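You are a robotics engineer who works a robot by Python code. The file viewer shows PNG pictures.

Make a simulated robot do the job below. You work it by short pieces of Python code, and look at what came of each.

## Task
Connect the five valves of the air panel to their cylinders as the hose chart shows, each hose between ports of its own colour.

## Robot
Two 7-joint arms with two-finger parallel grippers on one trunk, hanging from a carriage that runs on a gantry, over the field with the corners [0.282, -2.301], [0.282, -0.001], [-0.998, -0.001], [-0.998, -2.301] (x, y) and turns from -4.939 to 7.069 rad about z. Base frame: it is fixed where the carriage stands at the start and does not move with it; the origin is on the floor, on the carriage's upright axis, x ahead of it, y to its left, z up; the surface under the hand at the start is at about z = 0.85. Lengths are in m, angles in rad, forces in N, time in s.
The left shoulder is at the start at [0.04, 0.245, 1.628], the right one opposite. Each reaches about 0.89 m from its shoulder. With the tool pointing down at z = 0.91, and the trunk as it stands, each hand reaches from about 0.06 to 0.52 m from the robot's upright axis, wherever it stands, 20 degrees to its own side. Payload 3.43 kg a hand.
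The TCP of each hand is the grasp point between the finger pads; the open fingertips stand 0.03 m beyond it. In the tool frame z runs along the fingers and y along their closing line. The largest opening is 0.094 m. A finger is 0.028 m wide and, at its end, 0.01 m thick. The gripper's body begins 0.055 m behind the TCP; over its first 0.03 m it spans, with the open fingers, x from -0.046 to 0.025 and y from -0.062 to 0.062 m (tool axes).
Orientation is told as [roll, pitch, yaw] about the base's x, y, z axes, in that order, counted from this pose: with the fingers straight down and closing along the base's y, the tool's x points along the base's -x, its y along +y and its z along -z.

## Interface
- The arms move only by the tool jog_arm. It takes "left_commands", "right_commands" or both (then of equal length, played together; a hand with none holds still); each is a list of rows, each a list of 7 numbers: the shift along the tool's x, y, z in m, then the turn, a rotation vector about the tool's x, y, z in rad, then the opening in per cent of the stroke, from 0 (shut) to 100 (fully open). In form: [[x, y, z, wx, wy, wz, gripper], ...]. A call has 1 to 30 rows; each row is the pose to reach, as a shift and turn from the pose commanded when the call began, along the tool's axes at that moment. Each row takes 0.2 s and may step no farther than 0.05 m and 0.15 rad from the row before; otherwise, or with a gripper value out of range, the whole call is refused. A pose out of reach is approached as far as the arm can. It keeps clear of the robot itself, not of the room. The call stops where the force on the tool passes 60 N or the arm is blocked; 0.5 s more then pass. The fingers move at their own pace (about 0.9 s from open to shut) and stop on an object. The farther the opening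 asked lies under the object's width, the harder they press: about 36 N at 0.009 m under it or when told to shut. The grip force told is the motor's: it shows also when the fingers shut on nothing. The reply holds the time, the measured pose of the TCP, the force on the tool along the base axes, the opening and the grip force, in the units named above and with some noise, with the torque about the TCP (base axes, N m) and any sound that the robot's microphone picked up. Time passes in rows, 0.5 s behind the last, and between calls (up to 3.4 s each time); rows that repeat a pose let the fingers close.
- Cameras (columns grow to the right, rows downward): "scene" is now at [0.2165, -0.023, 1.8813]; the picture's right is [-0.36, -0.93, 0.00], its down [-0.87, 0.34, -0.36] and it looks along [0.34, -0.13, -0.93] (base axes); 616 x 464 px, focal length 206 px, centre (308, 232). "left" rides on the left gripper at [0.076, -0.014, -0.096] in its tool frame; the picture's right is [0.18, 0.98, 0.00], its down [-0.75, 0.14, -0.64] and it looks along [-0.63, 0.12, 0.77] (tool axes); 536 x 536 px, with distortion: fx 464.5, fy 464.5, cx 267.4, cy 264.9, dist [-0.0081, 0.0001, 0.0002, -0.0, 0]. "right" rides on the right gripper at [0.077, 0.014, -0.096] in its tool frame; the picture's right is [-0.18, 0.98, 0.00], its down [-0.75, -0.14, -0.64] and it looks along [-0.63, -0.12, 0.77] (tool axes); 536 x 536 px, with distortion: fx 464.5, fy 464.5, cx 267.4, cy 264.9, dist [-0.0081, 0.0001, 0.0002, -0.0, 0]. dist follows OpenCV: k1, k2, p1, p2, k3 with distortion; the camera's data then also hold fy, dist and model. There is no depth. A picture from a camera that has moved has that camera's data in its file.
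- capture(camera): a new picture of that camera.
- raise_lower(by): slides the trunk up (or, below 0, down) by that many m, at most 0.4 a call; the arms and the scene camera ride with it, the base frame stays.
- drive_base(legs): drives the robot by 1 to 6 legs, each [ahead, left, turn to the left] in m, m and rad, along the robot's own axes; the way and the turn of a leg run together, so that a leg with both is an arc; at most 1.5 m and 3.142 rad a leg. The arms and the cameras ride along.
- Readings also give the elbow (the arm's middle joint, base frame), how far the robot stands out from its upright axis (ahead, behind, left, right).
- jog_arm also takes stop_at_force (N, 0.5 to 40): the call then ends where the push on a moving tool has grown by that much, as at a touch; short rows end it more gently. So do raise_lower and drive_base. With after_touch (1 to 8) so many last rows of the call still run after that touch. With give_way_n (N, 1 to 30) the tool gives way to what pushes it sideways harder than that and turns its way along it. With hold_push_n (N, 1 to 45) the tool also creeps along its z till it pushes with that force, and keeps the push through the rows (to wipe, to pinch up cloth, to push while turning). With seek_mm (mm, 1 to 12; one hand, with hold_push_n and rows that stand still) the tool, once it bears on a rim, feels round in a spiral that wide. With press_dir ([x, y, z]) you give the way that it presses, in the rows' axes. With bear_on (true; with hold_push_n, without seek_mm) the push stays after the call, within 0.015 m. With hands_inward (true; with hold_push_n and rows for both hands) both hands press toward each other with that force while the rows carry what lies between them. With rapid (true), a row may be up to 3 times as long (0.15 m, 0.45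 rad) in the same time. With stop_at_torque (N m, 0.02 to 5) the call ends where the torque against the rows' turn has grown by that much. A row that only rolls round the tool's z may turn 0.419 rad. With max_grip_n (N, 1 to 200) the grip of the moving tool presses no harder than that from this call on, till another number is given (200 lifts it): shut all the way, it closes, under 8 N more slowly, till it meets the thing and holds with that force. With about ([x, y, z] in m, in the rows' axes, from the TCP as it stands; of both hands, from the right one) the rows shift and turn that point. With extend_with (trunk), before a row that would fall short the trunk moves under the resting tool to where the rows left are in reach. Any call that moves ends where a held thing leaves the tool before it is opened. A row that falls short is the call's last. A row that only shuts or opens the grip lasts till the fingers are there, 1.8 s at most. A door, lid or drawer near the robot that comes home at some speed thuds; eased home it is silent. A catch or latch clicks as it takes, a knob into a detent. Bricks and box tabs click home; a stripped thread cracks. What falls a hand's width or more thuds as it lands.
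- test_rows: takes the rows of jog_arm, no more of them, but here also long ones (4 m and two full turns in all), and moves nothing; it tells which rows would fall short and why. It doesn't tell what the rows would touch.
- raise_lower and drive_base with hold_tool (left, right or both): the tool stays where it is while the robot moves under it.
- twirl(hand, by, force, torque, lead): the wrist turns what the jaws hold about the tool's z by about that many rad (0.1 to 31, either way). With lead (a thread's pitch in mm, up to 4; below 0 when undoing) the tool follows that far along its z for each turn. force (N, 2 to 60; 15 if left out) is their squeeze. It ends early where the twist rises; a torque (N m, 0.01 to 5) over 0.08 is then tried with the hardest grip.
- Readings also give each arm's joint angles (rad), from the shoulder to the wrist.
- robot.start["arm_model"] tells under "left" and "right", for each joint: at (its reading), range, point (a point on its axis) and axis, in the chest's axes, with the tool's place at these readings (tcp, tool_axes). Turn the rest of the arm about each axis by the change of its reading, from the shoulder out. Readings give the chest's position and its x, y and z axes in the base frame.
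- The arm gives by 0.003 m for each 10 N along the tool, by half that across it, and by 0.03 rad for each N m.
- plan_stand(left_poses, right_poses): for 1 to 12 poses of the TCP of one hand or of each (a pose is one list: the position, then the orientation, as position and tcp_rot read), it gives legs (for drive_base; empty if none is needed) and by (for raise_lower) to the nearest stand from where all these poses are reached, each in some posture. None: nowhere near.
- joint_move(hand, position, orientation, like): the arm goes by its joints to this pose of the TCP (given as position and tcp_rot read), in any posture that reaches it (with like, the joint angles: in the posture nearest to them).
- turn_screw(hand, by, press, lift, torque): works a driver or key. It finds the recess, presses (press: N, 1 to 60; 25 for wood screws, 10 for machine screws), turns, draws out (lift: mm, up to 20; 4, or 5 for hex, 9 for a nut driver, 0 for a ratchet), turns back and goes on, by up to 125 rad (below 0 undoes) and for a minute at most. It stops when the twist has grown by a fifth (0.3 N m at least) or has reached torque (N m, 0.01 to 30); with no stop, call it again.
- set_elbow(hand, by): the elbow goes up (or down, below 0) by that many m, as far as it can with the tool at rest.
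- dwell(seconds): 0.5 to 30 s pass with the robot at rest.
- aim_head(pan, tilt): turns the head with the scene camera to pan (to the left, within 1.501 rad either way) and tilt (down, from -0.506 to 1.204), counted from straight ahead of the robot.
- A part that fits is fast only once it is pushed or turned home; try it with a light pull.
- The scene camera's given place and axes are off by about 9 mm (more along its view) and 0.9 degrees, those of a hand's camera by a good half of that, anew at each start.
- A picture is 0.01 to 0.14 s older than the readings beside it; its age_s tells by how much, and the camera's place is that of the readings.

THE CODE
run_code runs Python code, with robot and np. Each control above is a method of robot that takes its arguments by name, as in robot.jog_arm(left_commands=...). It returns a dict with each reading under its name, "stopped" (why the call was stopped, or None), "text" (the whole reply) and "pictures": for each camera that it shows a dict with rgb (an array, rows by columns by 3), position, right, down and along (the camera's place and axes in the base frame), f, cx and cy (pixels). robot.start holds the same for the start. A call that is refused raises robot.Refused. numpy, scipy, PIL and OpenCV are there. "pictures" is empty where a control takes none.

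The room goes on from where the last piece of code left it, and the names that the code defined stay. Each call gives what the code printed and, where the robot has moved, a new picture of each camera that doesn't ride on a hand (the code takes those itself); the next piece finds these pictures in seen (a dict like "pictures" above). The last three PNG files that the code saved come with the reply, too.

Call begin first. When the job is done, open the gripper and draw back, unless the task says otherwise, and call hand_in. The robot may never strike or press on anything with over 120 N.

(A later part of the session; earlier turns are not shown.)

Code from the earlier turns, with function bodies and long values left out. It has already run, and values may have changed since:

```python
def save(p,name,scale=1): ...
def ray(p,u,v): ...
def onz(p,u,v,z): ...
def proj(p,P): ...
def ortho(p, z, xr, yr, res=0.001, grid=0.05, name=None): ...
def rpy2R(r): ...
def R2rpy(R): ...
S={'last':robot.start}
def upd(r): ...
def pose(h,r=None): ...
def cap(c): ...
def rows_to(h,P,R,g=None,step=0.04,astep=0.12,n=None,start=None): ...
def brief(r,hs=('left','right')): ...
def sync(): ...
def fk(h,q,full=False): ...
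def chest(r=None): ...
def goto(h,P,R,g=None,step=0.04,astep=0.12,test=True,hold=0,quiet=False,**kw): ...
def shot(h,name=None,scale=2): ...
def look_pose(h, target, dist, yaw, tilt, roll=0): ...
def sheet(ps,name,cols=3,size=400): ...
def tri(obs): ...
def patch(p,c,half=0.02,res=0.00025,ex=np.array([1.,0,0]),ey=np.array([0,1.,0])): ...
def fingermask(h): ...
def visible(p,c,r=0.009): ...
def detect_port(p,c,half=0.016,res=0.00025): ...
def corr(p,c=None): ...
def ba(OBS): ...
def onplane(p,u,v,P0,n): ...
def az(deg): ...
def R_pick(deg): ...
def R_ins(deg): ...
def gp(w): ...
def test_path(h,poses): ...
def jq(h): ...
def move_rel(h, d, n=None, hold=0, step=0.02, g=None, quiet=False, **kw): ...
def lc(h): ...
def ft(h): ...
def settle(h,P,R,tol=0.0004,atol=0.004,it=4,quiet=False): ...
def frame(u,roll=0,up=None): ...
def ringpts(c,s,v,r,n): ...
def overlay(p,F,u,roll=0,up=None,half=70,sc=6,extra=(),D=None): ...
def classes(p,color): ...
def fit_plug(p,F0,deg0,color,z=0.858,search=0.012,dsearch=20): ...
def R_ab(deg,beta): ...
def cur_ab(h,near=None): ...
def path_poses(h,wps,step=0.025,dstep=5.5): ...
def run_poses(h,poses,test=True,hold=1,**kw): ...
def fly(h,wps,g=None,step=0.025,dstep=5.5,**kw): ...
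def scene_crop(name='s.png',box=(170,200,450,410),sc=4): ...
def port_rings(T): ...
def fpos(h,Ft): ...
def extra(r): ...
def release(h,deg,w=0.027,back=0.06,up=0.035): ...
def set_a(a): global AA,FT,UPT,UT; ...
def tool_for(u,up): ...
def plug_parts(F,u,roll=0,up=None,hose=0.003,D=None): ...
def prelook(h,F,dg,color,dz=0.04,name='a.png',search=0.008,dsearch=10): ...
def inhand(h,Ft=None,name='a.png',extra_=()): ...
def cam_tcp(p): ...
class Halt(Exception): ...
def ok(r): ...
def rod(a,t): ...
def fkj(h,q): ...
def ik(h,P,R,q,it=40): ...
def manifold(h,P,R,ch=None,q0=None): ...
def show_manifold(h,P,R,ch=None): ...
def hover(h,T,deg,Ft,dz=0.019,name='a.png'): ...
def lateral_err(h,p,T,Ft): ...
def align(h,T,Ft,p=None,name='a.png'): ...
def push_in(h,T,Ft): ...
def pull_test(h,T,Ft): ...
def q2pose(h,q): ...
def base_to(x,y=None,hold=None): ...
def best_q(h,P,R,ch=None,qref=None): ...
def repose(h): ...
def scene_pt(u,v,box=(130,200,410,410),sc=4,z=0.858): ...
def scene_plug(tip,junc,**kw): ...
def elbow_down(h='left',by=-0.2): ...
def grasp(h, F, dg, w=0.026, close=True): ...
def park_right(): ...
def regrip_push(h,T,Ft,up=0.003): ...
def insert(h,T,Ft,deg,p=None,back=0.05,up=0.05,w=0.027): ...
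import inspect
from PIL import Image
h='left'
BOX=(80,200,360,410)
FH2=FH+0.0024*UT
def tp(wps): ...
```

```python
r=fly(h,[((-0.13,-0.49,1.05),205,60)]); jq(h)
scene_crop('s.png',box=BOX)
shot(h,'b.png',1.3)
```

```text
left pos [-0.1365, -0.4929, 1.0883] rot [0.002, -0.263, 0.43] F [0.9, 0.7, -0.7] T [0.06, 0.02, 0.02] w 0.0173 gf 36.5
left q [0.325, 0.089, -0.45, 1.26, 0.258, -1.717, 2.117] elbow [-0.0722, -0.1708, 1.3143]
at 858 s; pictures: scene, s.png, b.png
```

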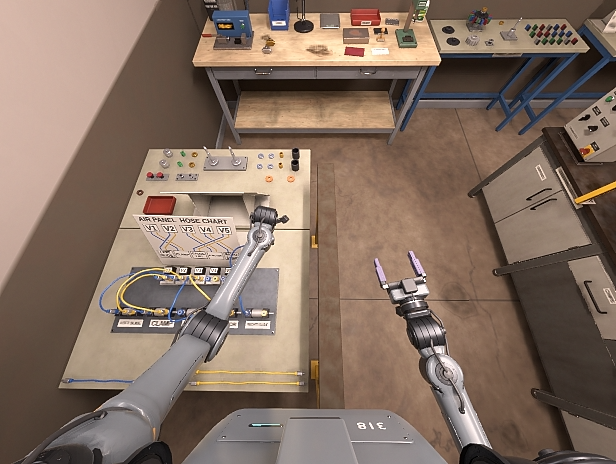

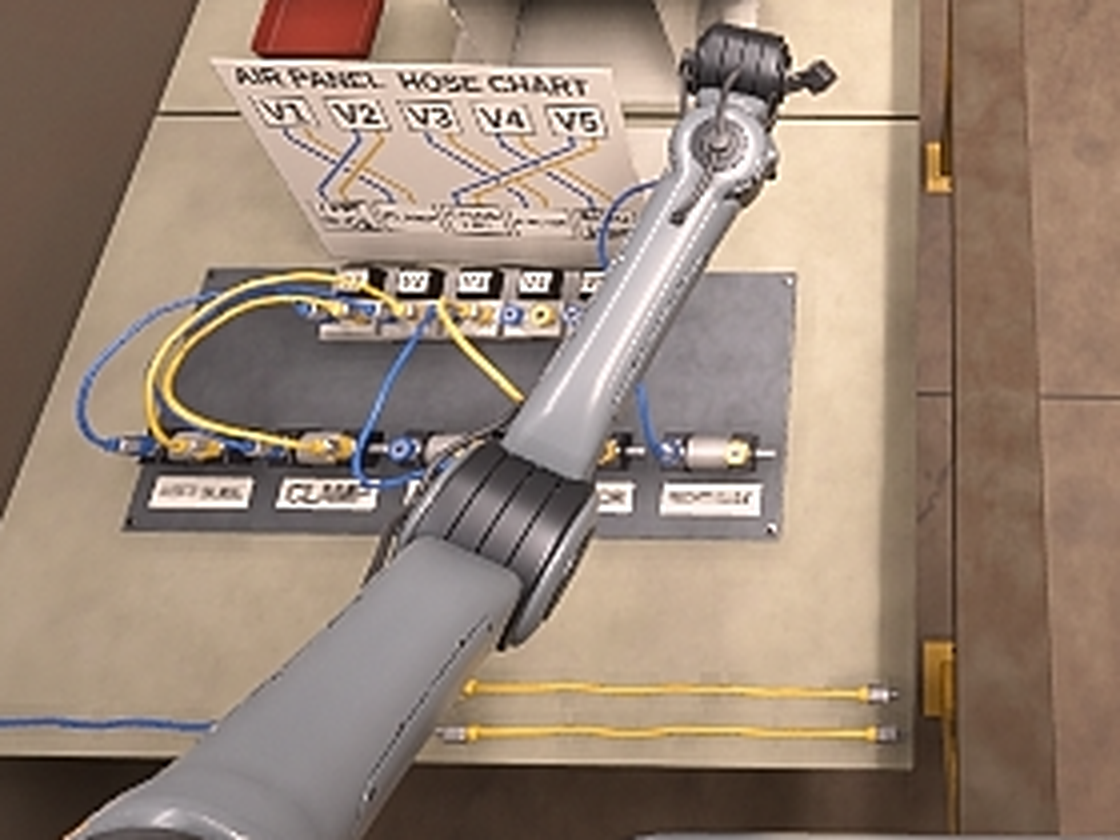

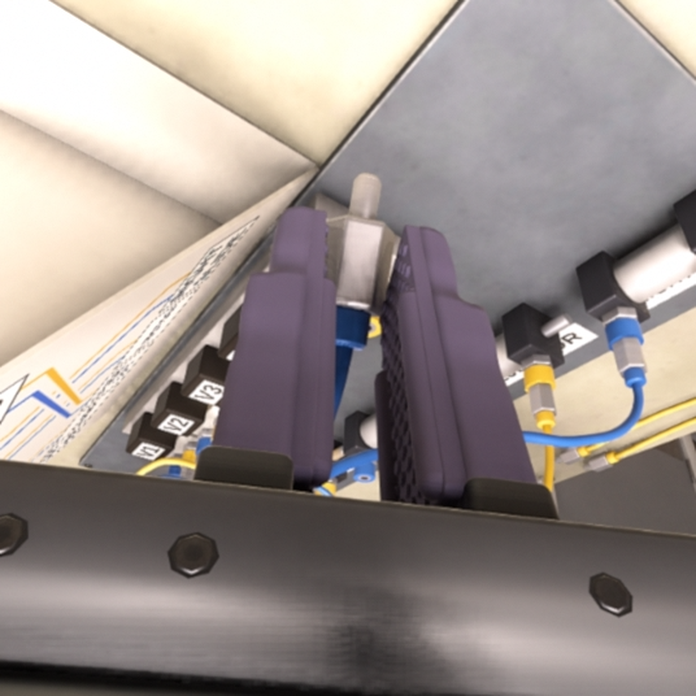

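```python
r=fly(h,[((-0.09,-0.41,1.03),200,78),((0.0,-0.375,1.01),192,86),((0.07,-0.373,1.0),192,88)]); jq(h)
scene_crop('s.png',box=BOX)
shot(h,'b.png',1.3)
```

```text
left pos [0.0468, -0.3759, 1.0272] rot [-0.008, -0.751, 0.217] F [0.6, -0.2, 0.4] T [-0.01, 0.03, -0.02] w 0.0173 gf 35.9
left q [0.188, 0.524, -0.81, 1.332, 0.264, -1.698, 2.166] elbow [0.0595, -0.118, 1.3316]
at 861 s; pictures: scene, s.png, b.png
```

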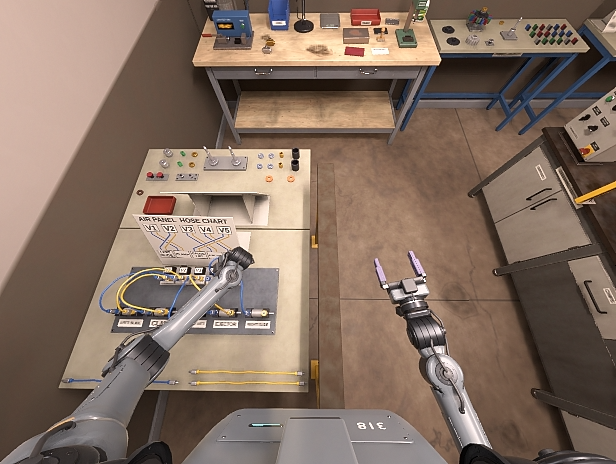

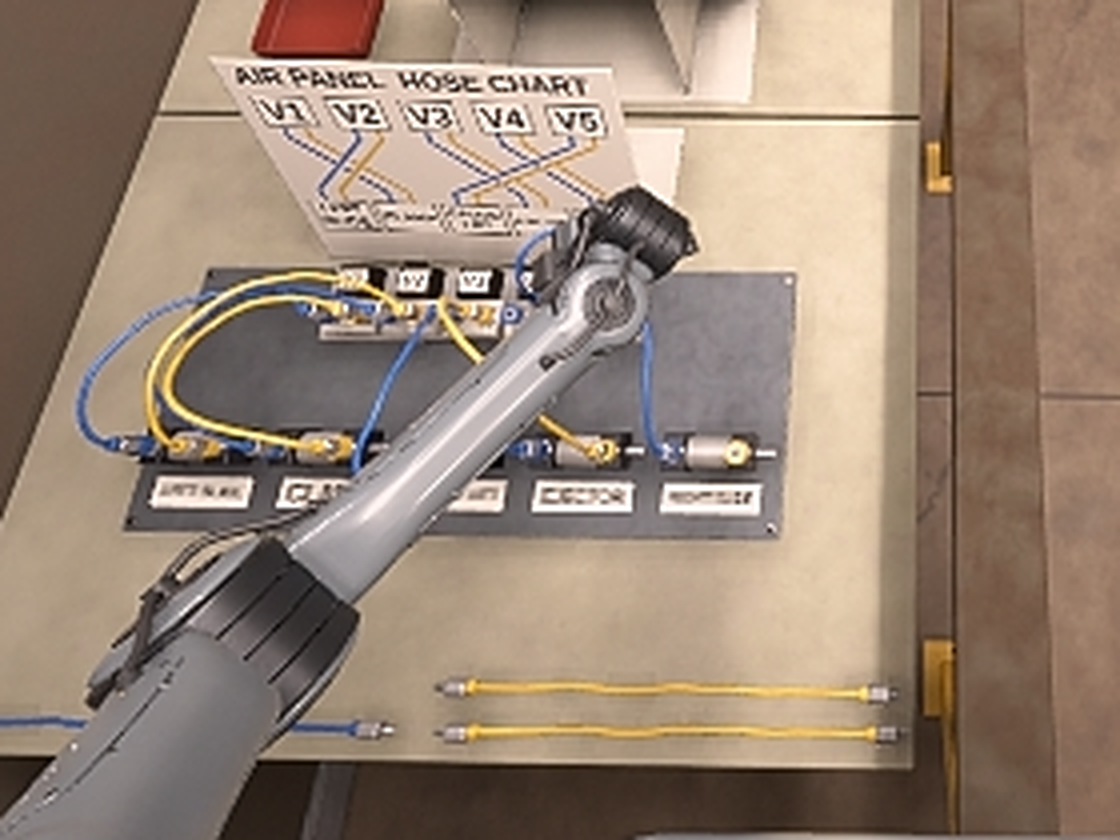

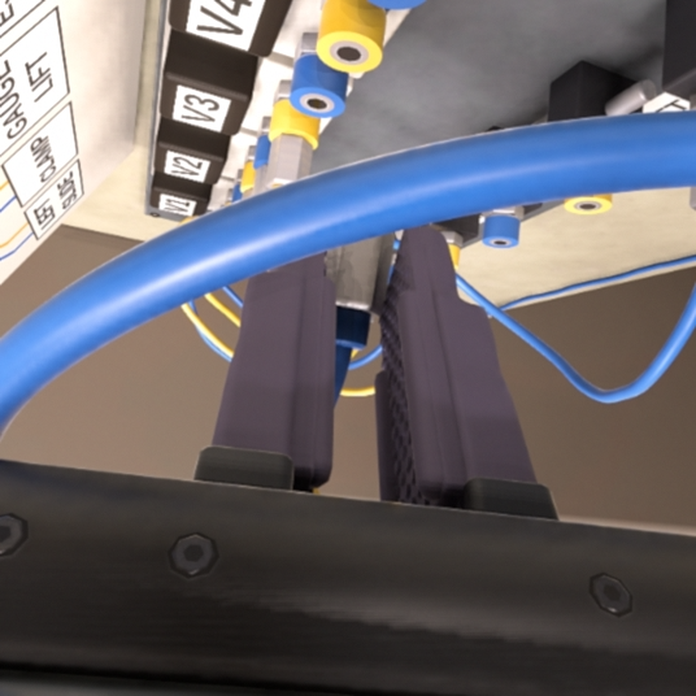

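```python
r=fly(h,[((0.0,-0.375,1.02),192,86),((-0.09,-0.41,1.05),200,78),((-0.12,-0.47,1.09),205,60)]); jq(h)
shot(h,'a.png',1.3)
r=fly(h,[((-0.08,-0.45,1.17),205,55)]); jq(h)
scene_crop('s.png',box=BOX)
shot(h,'b.png',1.3)
```

```text
left pos [-0.1192, -0.4552, 1.115] rot [0.031, -0.299, 0.407] F [10.8, 29.4, -19.8] T [0.19, -0.62, -0.79] w 0.0172 gf 36.1
left q [0.253, 0.166, -0.468, 1.452, 0.26, -1.854, 2.11] elbow [-0.0464, -0.1503, 1.3072]
left pos [-0.0861, -0.4662, 1.2196] rot [-0.023, -0.134, 0.462] F [0.3, -0.4, -0.7] T [0.03, 0.03, 0.0] w 0.0173 gf 36.2
heard: pop
left q [0.195, 0.155, -0.218, 1.784, 0.162, -2.011, 2.054] elbow [-0.0419, -0.1367, 1.3007]
at 865 s; pictures: scene, a.png, s.png, b.png
```

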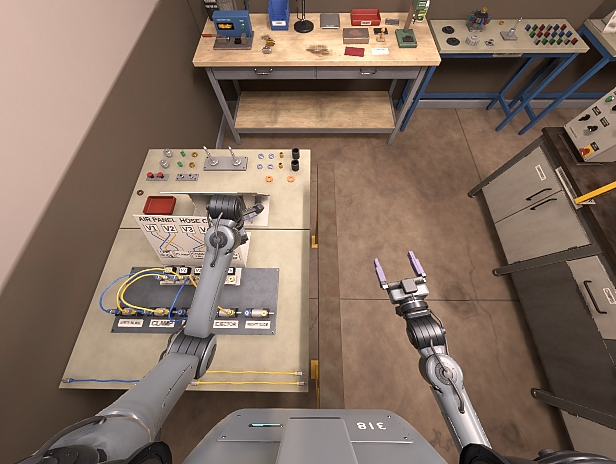

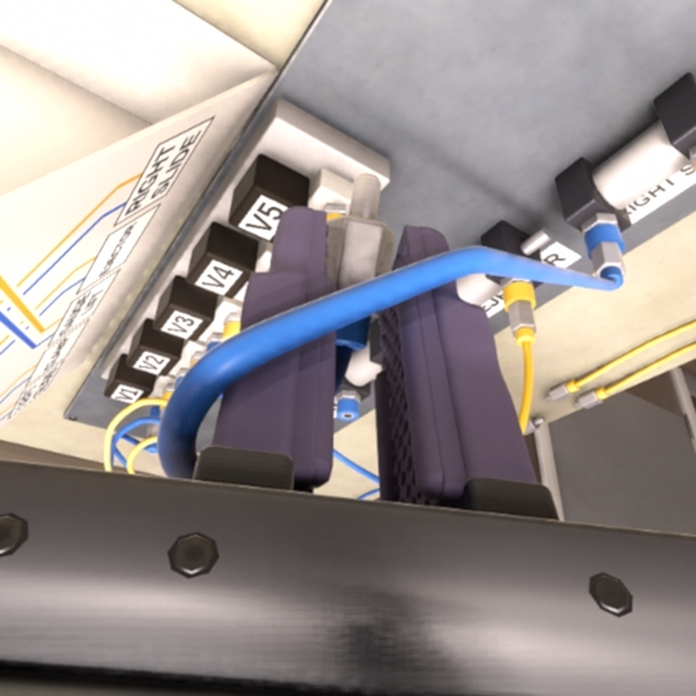

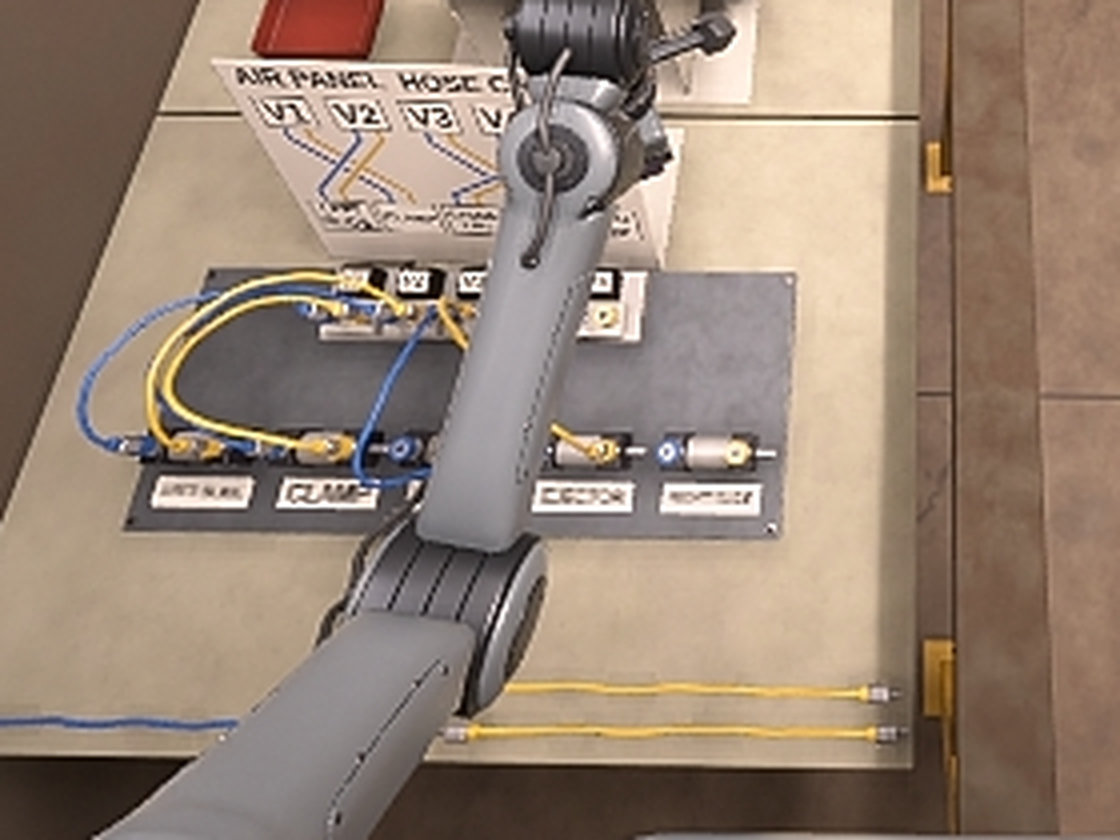

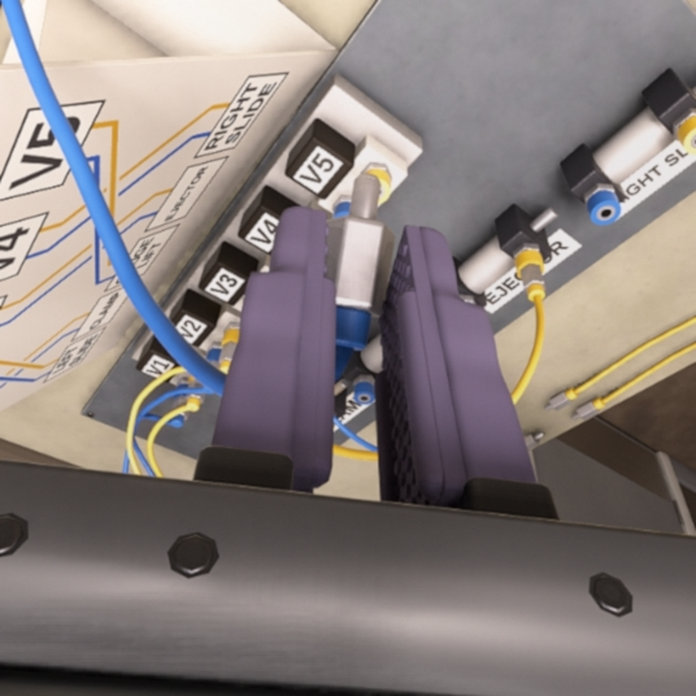

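```python
print(pose('right')); jq('right')
shot('right','b.png',1.3)
scene_crop('s.png',box=(180,150,320,290),sc=7)
```

```text
(array([-0.5873, -0.3639,  1.2559]), array([[-0.20523621,  0.96767095,  0.14659819],
       [ 0.20020917,  0.18812953, -0.96152149],
       [-0.95801586, -0.16798872, -0.23234759]]))
right q [-0.799, 0.281, -0.014, 2.253, 0.026, -0.106, 0.021] elbow [-0.6794, 0.1653, 1.3757]
at 867 s; pictures: b.png, s.png
```

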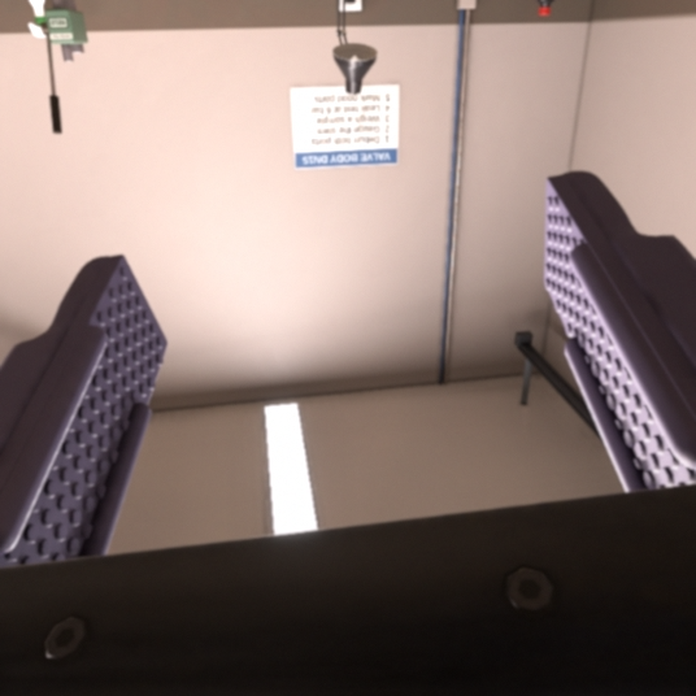

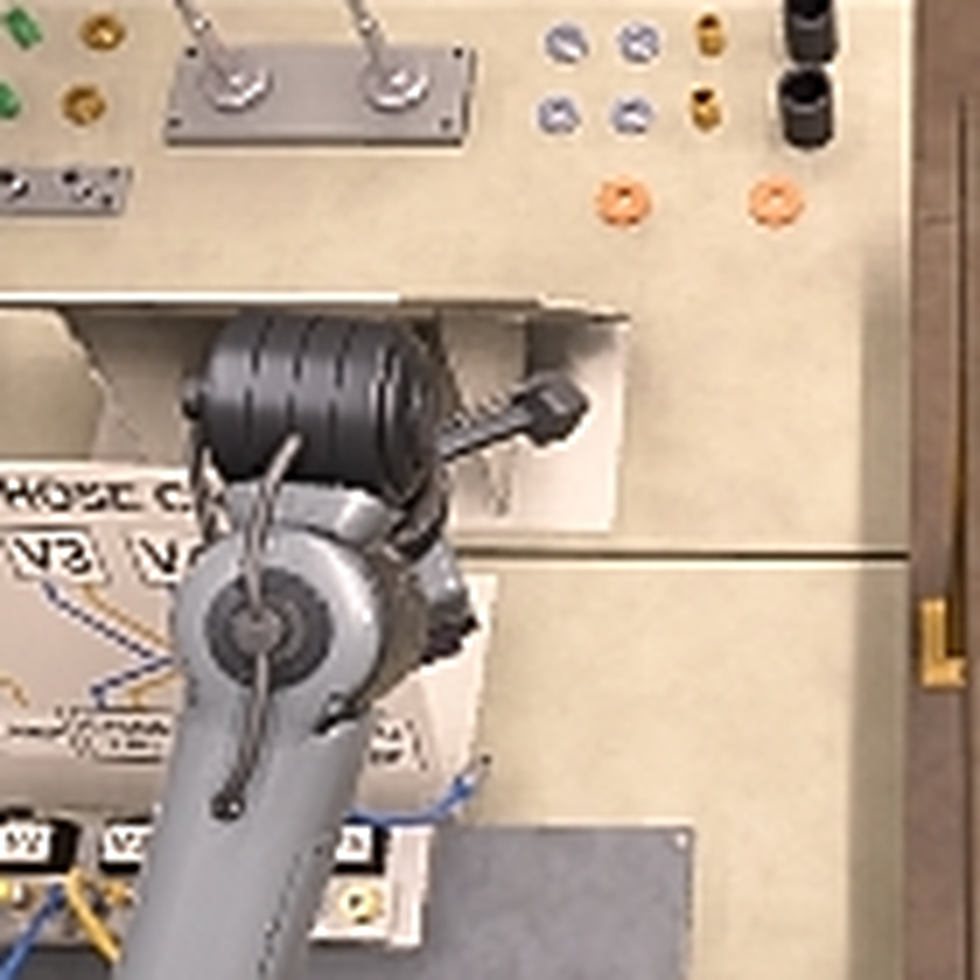

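```python
am=robot.start['arm_model']['left']
print([ (j['range']) for j in (am['joints'] if isinstance(am,dict) and 'joints' in am else am)] if True else '')
r=upd(robot.dwell(seconds=2)); jq(h); print(fpos(h,FH2))
tp([((-0.2,-0.45,1.15),225,30),((-0.25,-0.46,0.90),225,0)])
tp([((-0.2,-0.45,1.15),240,30),((-0.24,-0.50,0.90),245,0)])
tp([((-0.2,-0.45,1.15),240,30),((-0.22,-0.53,0.90),260,0)])
scene_crop('s.png',box=(180,180,320,320),sc=7)
shot(h,'b.png',1.3)
```

```text
Traceback (most recent call last):
  File "code108", line 2, in <module>
    print([ (j['range']) for j in (am['joints'] if isinstance(am,dict) and 'joints' in am else am)] if True else '')
             ~^^^^^^^^^
TypeError: string indices must be integers, not 'str'
at 867 s; pictures: none, as the robot has not moved
```

```python
print(am.get('range'))
r=upd(robot.dwell(seconds=2)); jq(h); print(fpos(h,FH2))
tp([((-0.2,-0.45,1.15),225,30),((-0.25,-0.46,0.90),225,0)])
tp([((-0.2,-0.45,1.15),240,30),((-0.24,-0.50,0.90),245,0)])
tp([((-0.2,-0.45,1.15),240,30),((-0.22,-0.53,0.90),260,0)])
scene_crop('s.png',box=(180,180,320,320),sc=7)
shot(h,'b.png',1.3)
```

```text
[[-1.15192, 2.96706], [-0.40143, 2.56563], [-2.56563, 2.56563], [0.03491, 2.51327], [-1.46608, 1.46608], [-2.00713, 2.00713], [-3.00197, 3.00197]]
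left q [0.195, 0.155, -0.22, 1.785, 0.164, -2.011, 2.054] elbow [-0.0408, -0.1351, 1.3056]
[-0.08604712 -0.4659948   1.17999049]
17 left hand would fall short: row 8, 9, 10, 11, 12, 13, 14, 15, 16, 17 (row 8: the arm would meet the robot's body; short by 0.024 m and 0.052 rad; another posture of the arm reaches the last pose; with extend_with the robot looks for a place from which the rows
19 left hand would fall short: row 12 (row 12: the arm would meet the robot's body; short by 0.024 m and 0.052 rad; another posture of the arm reaches the last pose; with extend_with the robot looks for a place from which the rows are in reach)
19 every row is in reach
at 869 s; pictures: scene, s.png, b.png
```

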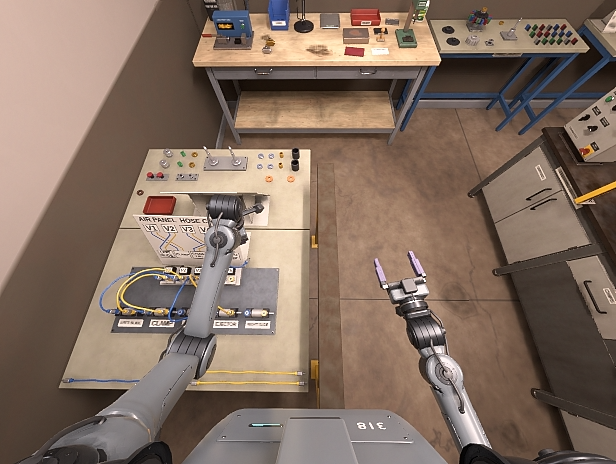

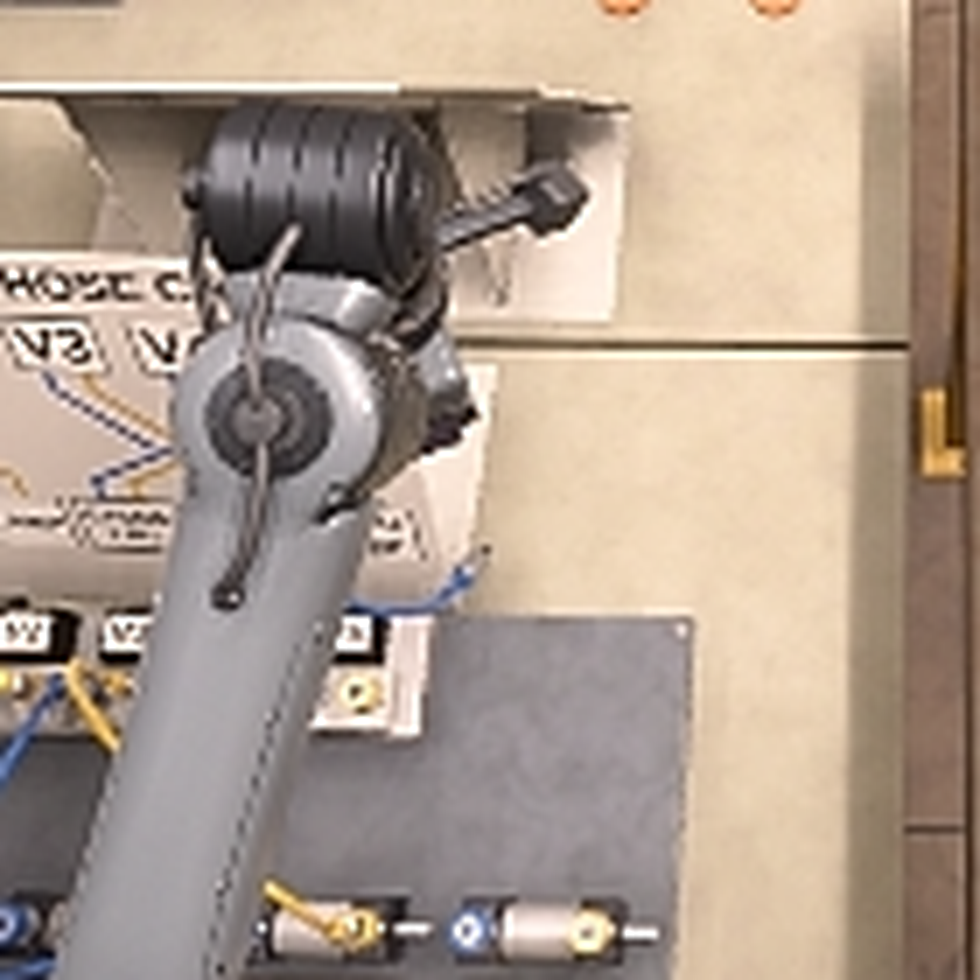

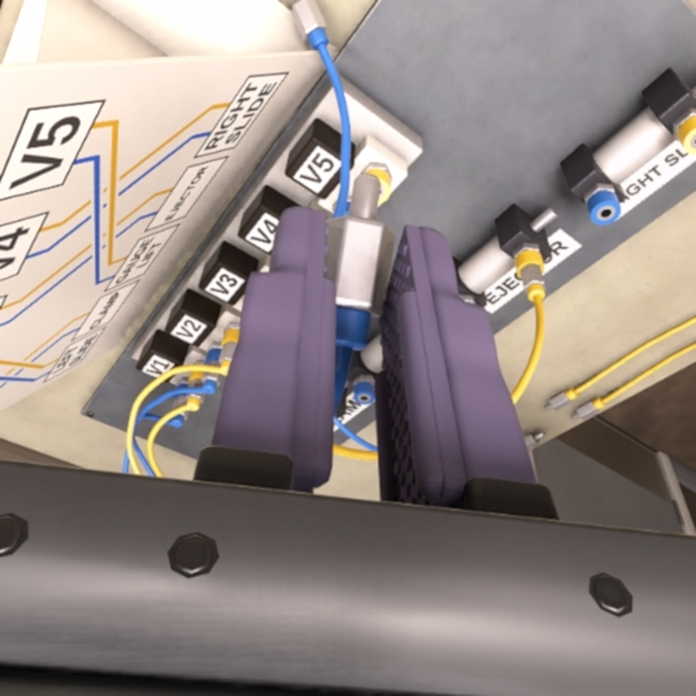

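```python
for dx in [0,0.1,0.2,0.3]:
    print('dx',dx)
    tp([((-0.1+dx,-0.35,1.08),160,45),((-0.2+dx,-0.2,1.0),100,30),((-0.24+dx,-0.14,0.86),90,0)])
    tp([((-0.1+dx,-0.35,1.08),160,45),((-0.2+dx,-0.2,1.0),100,30),((-0.22+dx,-0.12,0.86),70,0)])
```

```text
dx 0
28 every row is in reach
29 every row is in reach
dx 0.1
28 every row is in reach
29 every row is in reach
dx 0.2
29 every row is in reach
30 every row is in reach
dx 0.3
32 every row is in reach
33 every row is in reach
at 869 s; pictures: scene
```

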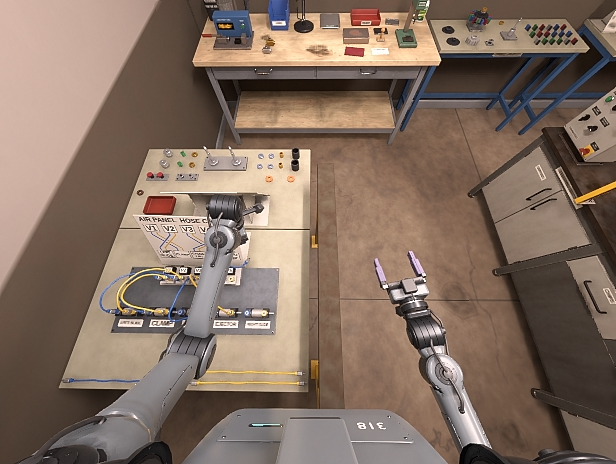

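```python
for dx in [0.05,0.12,0.2]:
    print('dx',dx)
    tp([((-0.09,-0.45,1.22),210,35),((-0.24+dx,-0.40,1.22),240,15),((-0.24+dx,-0.27,1.22),250,10),((-0.24+dx,-0.27,1.12),250,10),((-0.24+dx,-0.42,0.98),255,0),((-0.24+dx,-0.58,0.87),255,0)])
```

```text
dx 0.05
38 left hand would fall short: row 1, 2, 3, 11, 12, 13, 14, 15, 16, 17, 18, 19, 20, 21, 22, 23, 24, 25, 26, 27, 28, 29, 30 (row 1: joint 6 at its end (1 is at the shoulder); short by 0.007 m and 0.035 rad; the last pose is in reach with the trunk moved by -0.1 m;
dx 0.12
38 left hand would fall short: row 1, 2, 3, 6, 11, 12, 13, 14, 15, 16, 17, 18, 19, 20, 21, 22, 23, 24, 25, 26, 27, 28, 29, 30 (row 1: joint 6 at its end (1 is at the shoulder); short by 0.007 m and 0.035 rad; the last pose is in reach with the trunk moved by -0.1
dx 0.2
38 left hand would fall short: row 1, 2, 3, 6, 11, 13, 14, 15, 16, 17, 18, 19, 20, 21, 22, 23, 24, 25, 26, 27, 28, 29, 30 (row 1: joint 6 at its end (1 is at the shoulder); short by 0.007 m and 0.035 rad; the last pose is in reach with the trunk moved by -0.1 m;
at 869 s; pictures: scene
```

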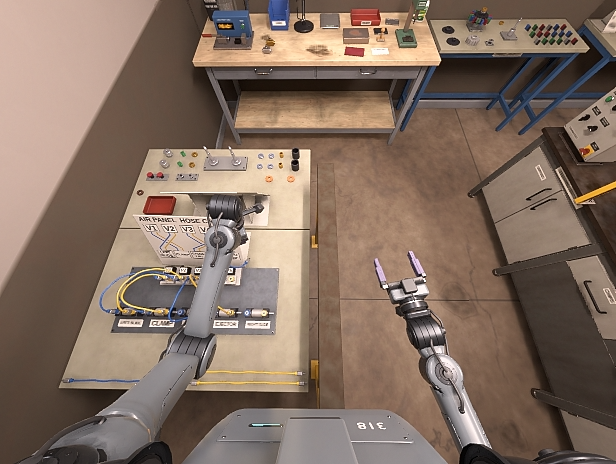

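```python
for dx in [0.12,0.22,0.32]:
  for a_,b_ in [(180,30),(160,40),(200,20)]:
    print('dx',dx,a_,b_,end=' ')
    tp([((-0.09,-0.44,1.18),200,45),((-0.10,-0.42,1.22),195,35),((-0.24+dx,-0.36,1.23),a_,b_),((-0.25+dx,-0.2,1.23),a_,b_),((-0.25+dx,-0.22,1.12),a_,b_),((-0.25+dx,-0.40,0.98),210,10),((-0.24+dx,-0.58,0.87),240,0)])
```

```text
dx 0.12 180 30 39 left hand would fall short: row 3, 4, 5, 6, 7, 8, 9, 10, 11, 12, 16, 19, 20, 21, 22, 23, 24, 25, 26, 27, 28, 29, 30 (row 3: joint 6 at its end (1 is at the shoulder); short by 0.011 m and 0.035 rad; the last pose is in reach with the trunk moved by -0.1 m; wit
dx 0.12 160 40 44 left hand would fall short: row 3, 4, 5, 6, 7, 8, 9, 10, 11, 12, 13, 14, 18, 21, 22, 23, 24, 25, 26, 27, 28, 29, 30 (row 3: joint 6 at its end (1 is at the shoulder); short by 0.011 m and 0.035 rad; the last pose is in reach with the trunk moved by -0.1 m; wit
dx 0.12 200 20 39 left hand would fall short: row 3, 4, 5, 6, 7, 8, 9, 10, 11, 12, 13, 14, 15, 16, 17, 18, 19, 20, 21, 22, 23, 24, 25, 26, 27, 28, 29, 30 (row 3: joint 6 at its end (1 is at the shoulder); short by 0.011 m and 0.035 rad; the last pose is in reach with the trunk 
dx 0.22 180 30 41 left hand would fall short: row 3, 4, 5, 6, 7, 8, 9, 10, 11, 12, 13, 14, 15, 16, 21, 22, 23, 24, 25, 26, 27, 28, 29, 30 (row 3: joint 6 at its end (1 is at the shoulder); short by 0.011 m and 0.035 rad; the last pose is in reach with the trunk moved by -0.15 m
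dx 0.22 160 40 44 left hand would fall short: row 3, 4, 5, 6, 7, 8, 9, 10, 11, 12, 13, 14, 20, 23, 24, 25, 26, 27, 28, 29, 30 (row 3: joint 6 at its end (1 is at the shoulder); short by 0.011 m and 0.035 rad; the last pose is in reach with the trunk moved by -0.15 m; with exten
dx 0.22 200 20 41 left hand would fall short: row 3, 4, 5, 6, 7, 8, 9, 10, 11, 12, 13, 14, 15, 16, 17, 18, 19, 20, 21, 22, 23, 24, 25, 26, 27, 28, 29, 30 (row 3: joint 6 at its end (1 is at the shoulder); short by 0.011 m and 0.035 rad; the last pose is in reach with the trunk 
dx 0.32 180 30 44 left hand would fall short: row 3, 4, 5, 6, 7, 8, 9, 10, 11, 12, 13, 14, 15, 16, 28, 29, 30 (row 3: joint 6 at its end (1 is at the shoulder); short by 0.011 m and 0.035 rad; the last pose is in reach with the trunk moved by -0.15 m; with extend_with the robot
dx 0.32 160 40 45 left hand would fall short: row 3, 4, 5, 6, 7, 8, 9, 10, 11, 12, 13, 14, 15, 28, 29, 30 (row 3: joint 6 at its end (1 is at the shoulder); short by 0.011 m and 0.052 rad; the last pose is in reach with the trunk moved by -0.15 m; with extend_with the robot loo
dx 0.32 200 20 44 left hand would fall short: row 3, 4, 5, 6, 7, 8, 9, 10, 11, 12, 13, 14, 15, 16, 17, 18, 28, 29, 30 (row 3: joint 6 at its end (1 is at the shoulder); short by 0.011 m and 0.035 rad; the last pose is in reach with the trunk moved by -0.15 m; with extend_with t
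at 869 s; pictures: scene
```

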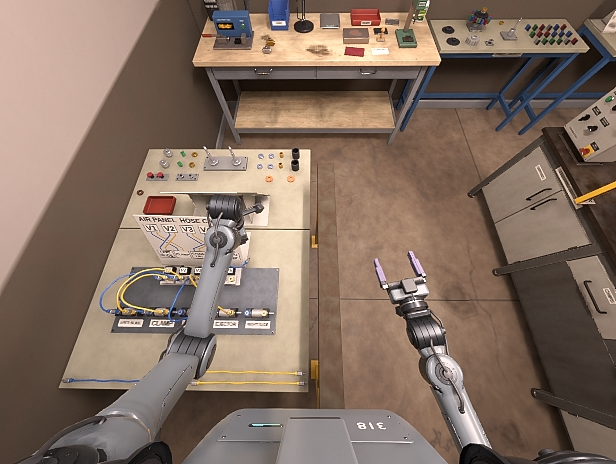

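```python
r=fly(h,[((-0.09,-0.44,1.17),190,55),((-0.09,-0.42,1.18),130,60)]); jq(h)
if r is not None:
    base_to(-0.49,-0.005); upd(robot.dwell(seconds=1.5)); print(fpos(h,FH2), S['last']['left_contact_force'])
    BOX=(50,180,330,390)
    scene_crop('s.png',box=BOX); shot(h,'b.png',1.3)
```

```text
left pos [-0.0946, -0.4149, 1.218] rot [0.002, -0.269, -0.871] F [0.5, -0.3, -0.4] T [0.0, 0.0, 0.02] w 0.0173 gf 37.0
left q [-0.075, 0.077, -0.059, 2.068, -0.476, -1.82, 1.213] elbow [-0.066, -0.0445, 1.2901]
base [-0.492, -0.0059, -1.561] None
[-0.24712541 -0.4270334   1.17888559] [-0.6, 0.0, -0.4]
at 875 s; pictures: scene, s.png, b.png
```

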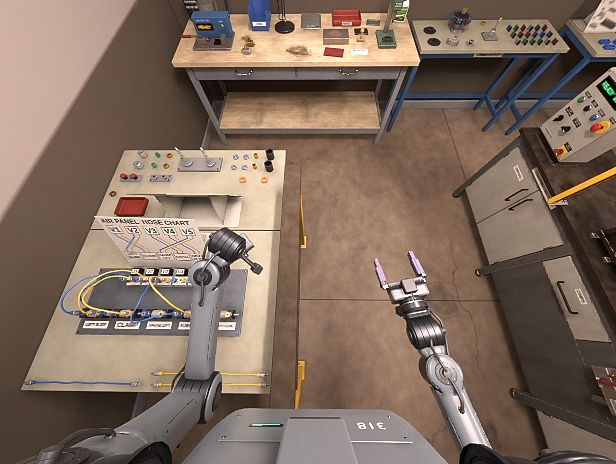

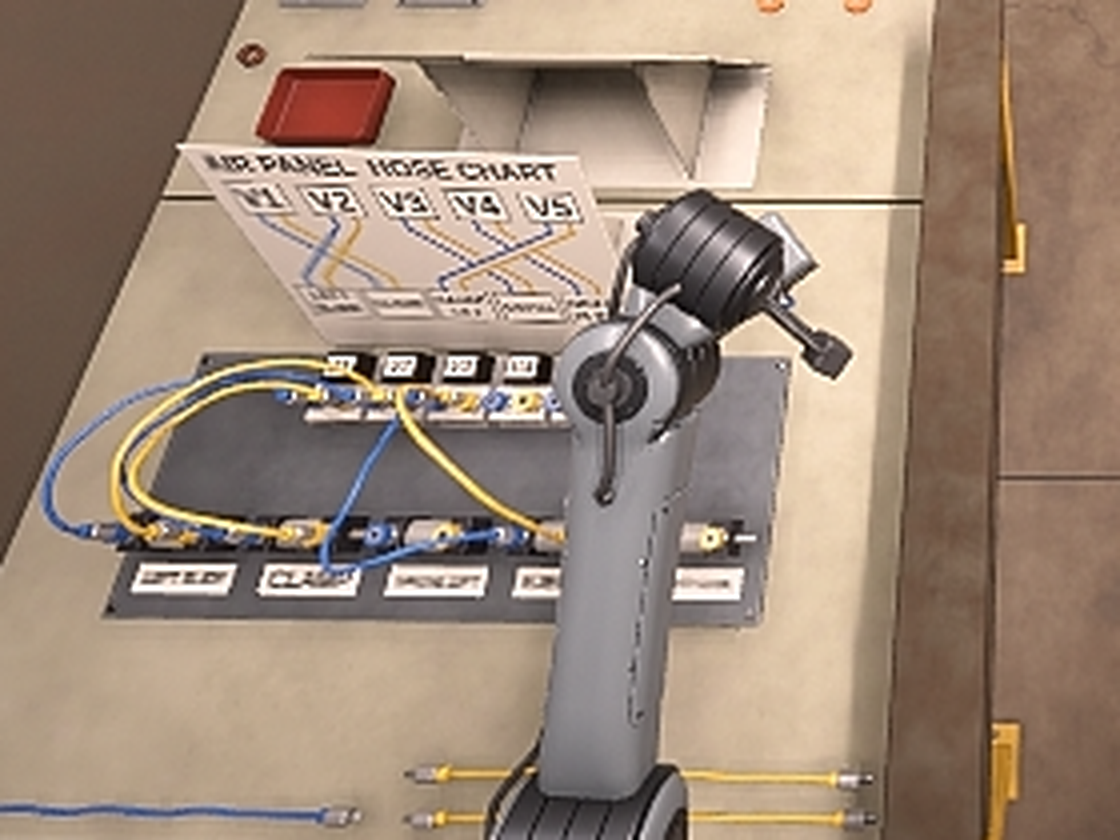

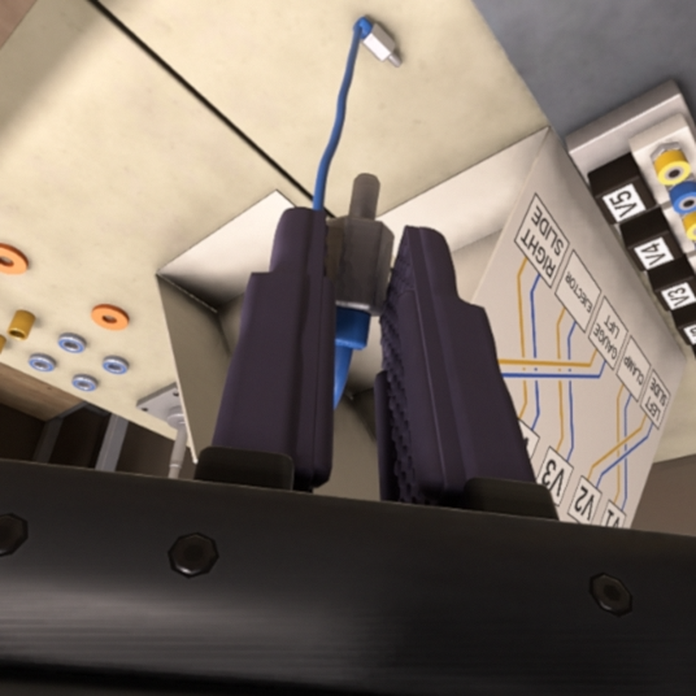

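```python
p=corr(shot(h))
Image.fromarray(p['rgb']).crop((210,0,350,140)).resize((840,840),Image.LANCZOS).save('a.png')
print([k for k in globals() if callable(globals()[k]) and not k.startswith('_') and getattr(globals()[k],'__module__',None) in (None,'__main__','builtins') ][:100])
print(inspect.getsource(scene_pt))
```

```text
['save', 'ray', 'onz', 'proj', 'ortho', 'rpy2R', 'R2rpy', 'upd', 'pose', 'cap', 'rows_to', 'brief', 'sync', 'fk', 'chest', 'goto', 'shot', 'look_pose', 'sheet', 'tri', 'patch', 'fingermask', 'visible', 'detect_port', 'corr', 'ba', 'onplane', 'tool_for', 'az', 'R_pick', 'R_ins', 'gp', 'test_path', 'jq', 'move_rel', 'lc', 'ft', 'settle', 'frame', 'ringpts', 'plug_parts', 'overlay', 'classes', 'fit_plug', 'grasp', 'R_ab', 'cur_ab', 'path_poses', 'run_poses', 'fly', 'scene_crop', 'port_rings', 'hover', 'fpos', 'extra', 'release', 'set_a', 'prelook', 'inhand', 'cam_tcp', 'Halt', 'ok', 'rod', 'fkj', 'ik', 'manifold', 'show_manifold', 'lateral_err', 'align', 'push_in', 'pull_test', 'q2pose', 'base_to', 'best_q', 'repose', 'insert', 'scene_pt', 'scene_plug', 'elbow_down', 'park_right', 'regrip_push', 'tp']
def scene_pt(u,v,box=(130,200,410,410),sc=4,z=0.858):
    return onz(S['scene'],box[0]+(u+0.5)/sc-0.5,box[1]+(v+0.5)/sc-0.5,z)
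at 875 s; pictures: a.png
```

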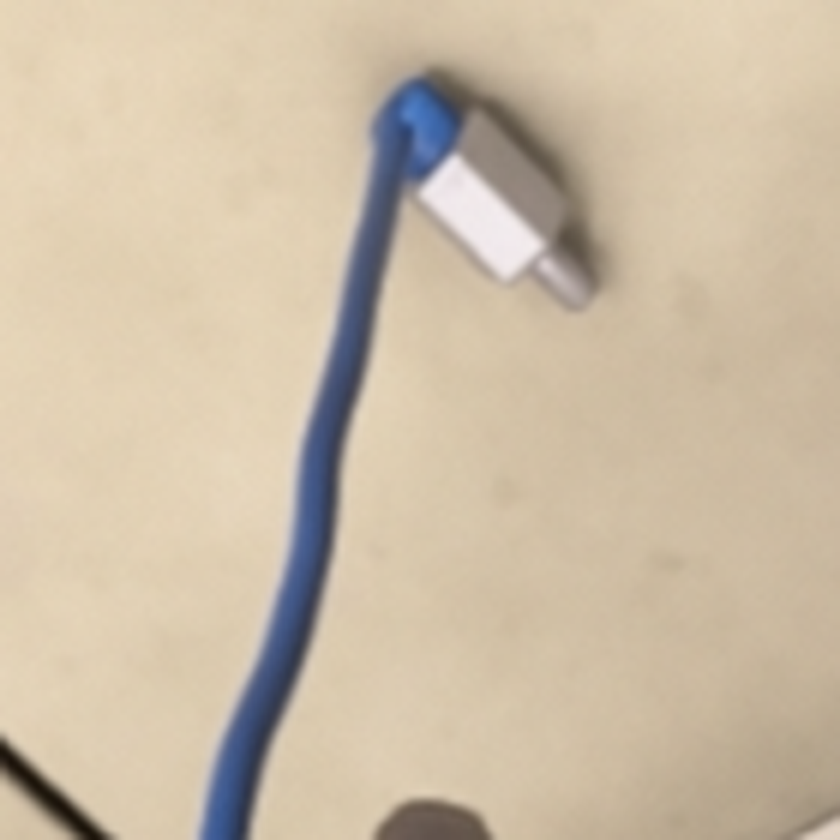

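```python
print('far plug tip',onz(p,210+580/6,300/6,0.858),'collar',onz(p,210+410/6,100/6,0.858))
r=fly(h,[((-0.23,-0.33,1.10),115,70),((-0.19,-0.22,1.02),100,80)]); jq(h)
inhand(h,FH2,'a.png')
scene_crop('s.png',box=BOX)
```

```text
far plug tip [-0.12518532 -0.50335043  0.858     ] collar [-0.16746345 -0.50459973  0.858     ]
left pos [-0.1926, -0.1998, 1.053] rot [-0.002, -0.612, -1.393] F [0.5, 0.4, 0.2] T [0.02, 0.01, 0.01] w 0.0173 gf 35.8
left q [0.195, 1.028, -1.869, 1.962, 1.066, -0.824, 1.047] elbow [0.032, -0.0725, 1.4336]
at 878 s; pictures: scene, a.png, s.png
```

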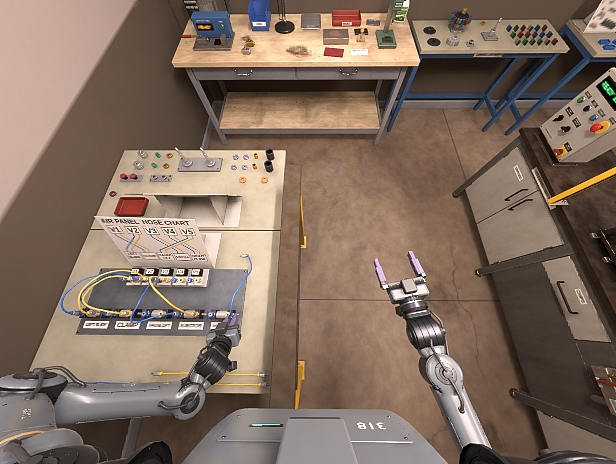

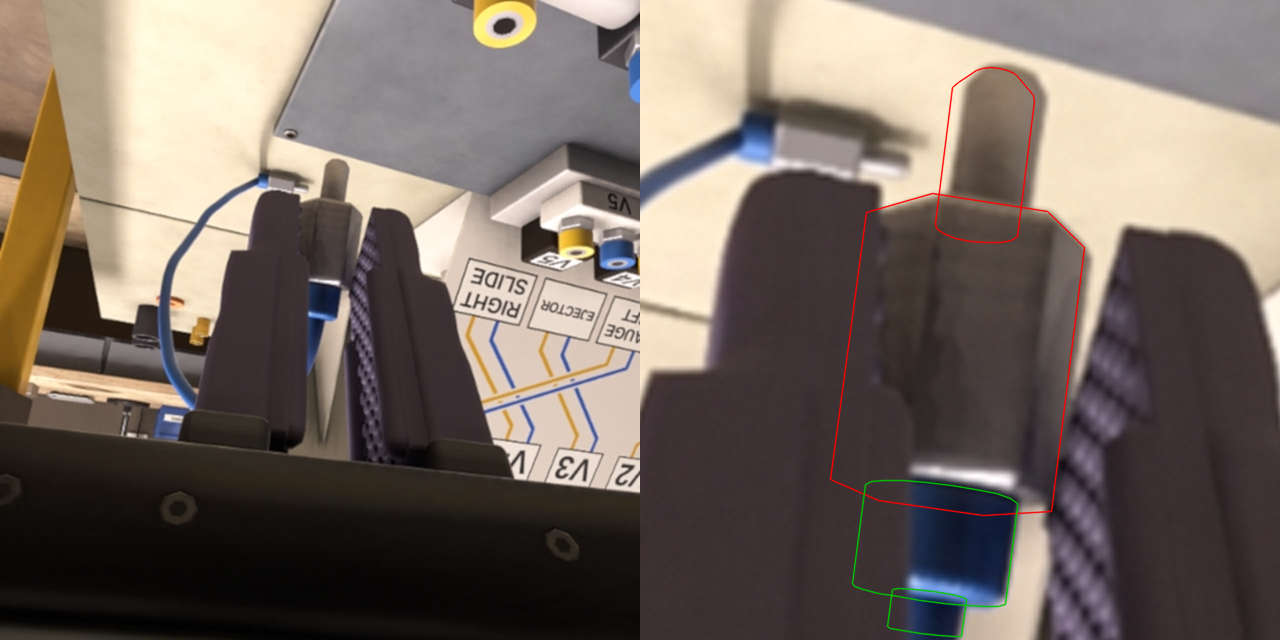

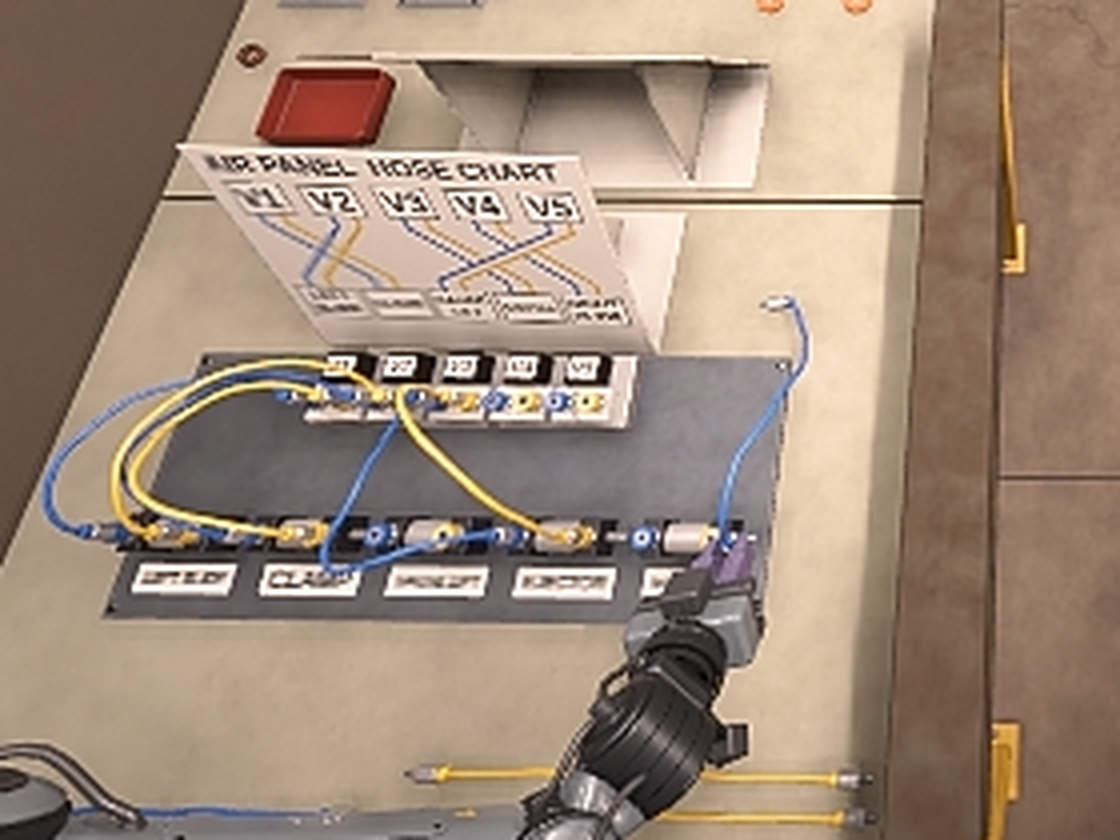

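```python
r=fly(h,[((-0.24,-0.40,1.16),100,80),((-0.26,-0.53,1.24),100,80)]); jq(h)
if r is not None:
    upd(robot.dwell(seconds=2)); shot(h,'a.png',1.3)
    r=fly(h,[((-0.26,-0.52,1.17),100,80),((-0.24,-0.35,1.08),100,80),((-0.20,-0.22,1.0),100,82)],step=0.015); jq(h)
    shot(h,'b.png',1.3); scene_crop('s.png',box=BOX)
```

```text
left pos [-0.2641, -0.5136, 1.2717] rot [-0.002, -0.606, -1.394] F [0.0, 0.9, -0.9] T [0.04, 0.03, -0.03] w 0.0173 gf 36.1
left q [0.667, 0.716, -0.813, 1.951, -1.463, -1.103, 2.478] elbow [-0.0368, -0.2294, 1.4297]
left pos [-0.203, -0.2008, 1.0321] rot [0.003, -0.647, -1.397] F [-0.9, 0.0, 0.3] T [0.03, -0.03, 0.01] w 0.0173 gf 36.3
left q [0.339, 0.911, -2.098, 1.848, 1.18, -0.862, 1.112] elbow [0.0075, -0.1054, 1.4085]
at 891 s; pictures: scene, a.png, b.png, s.png
```

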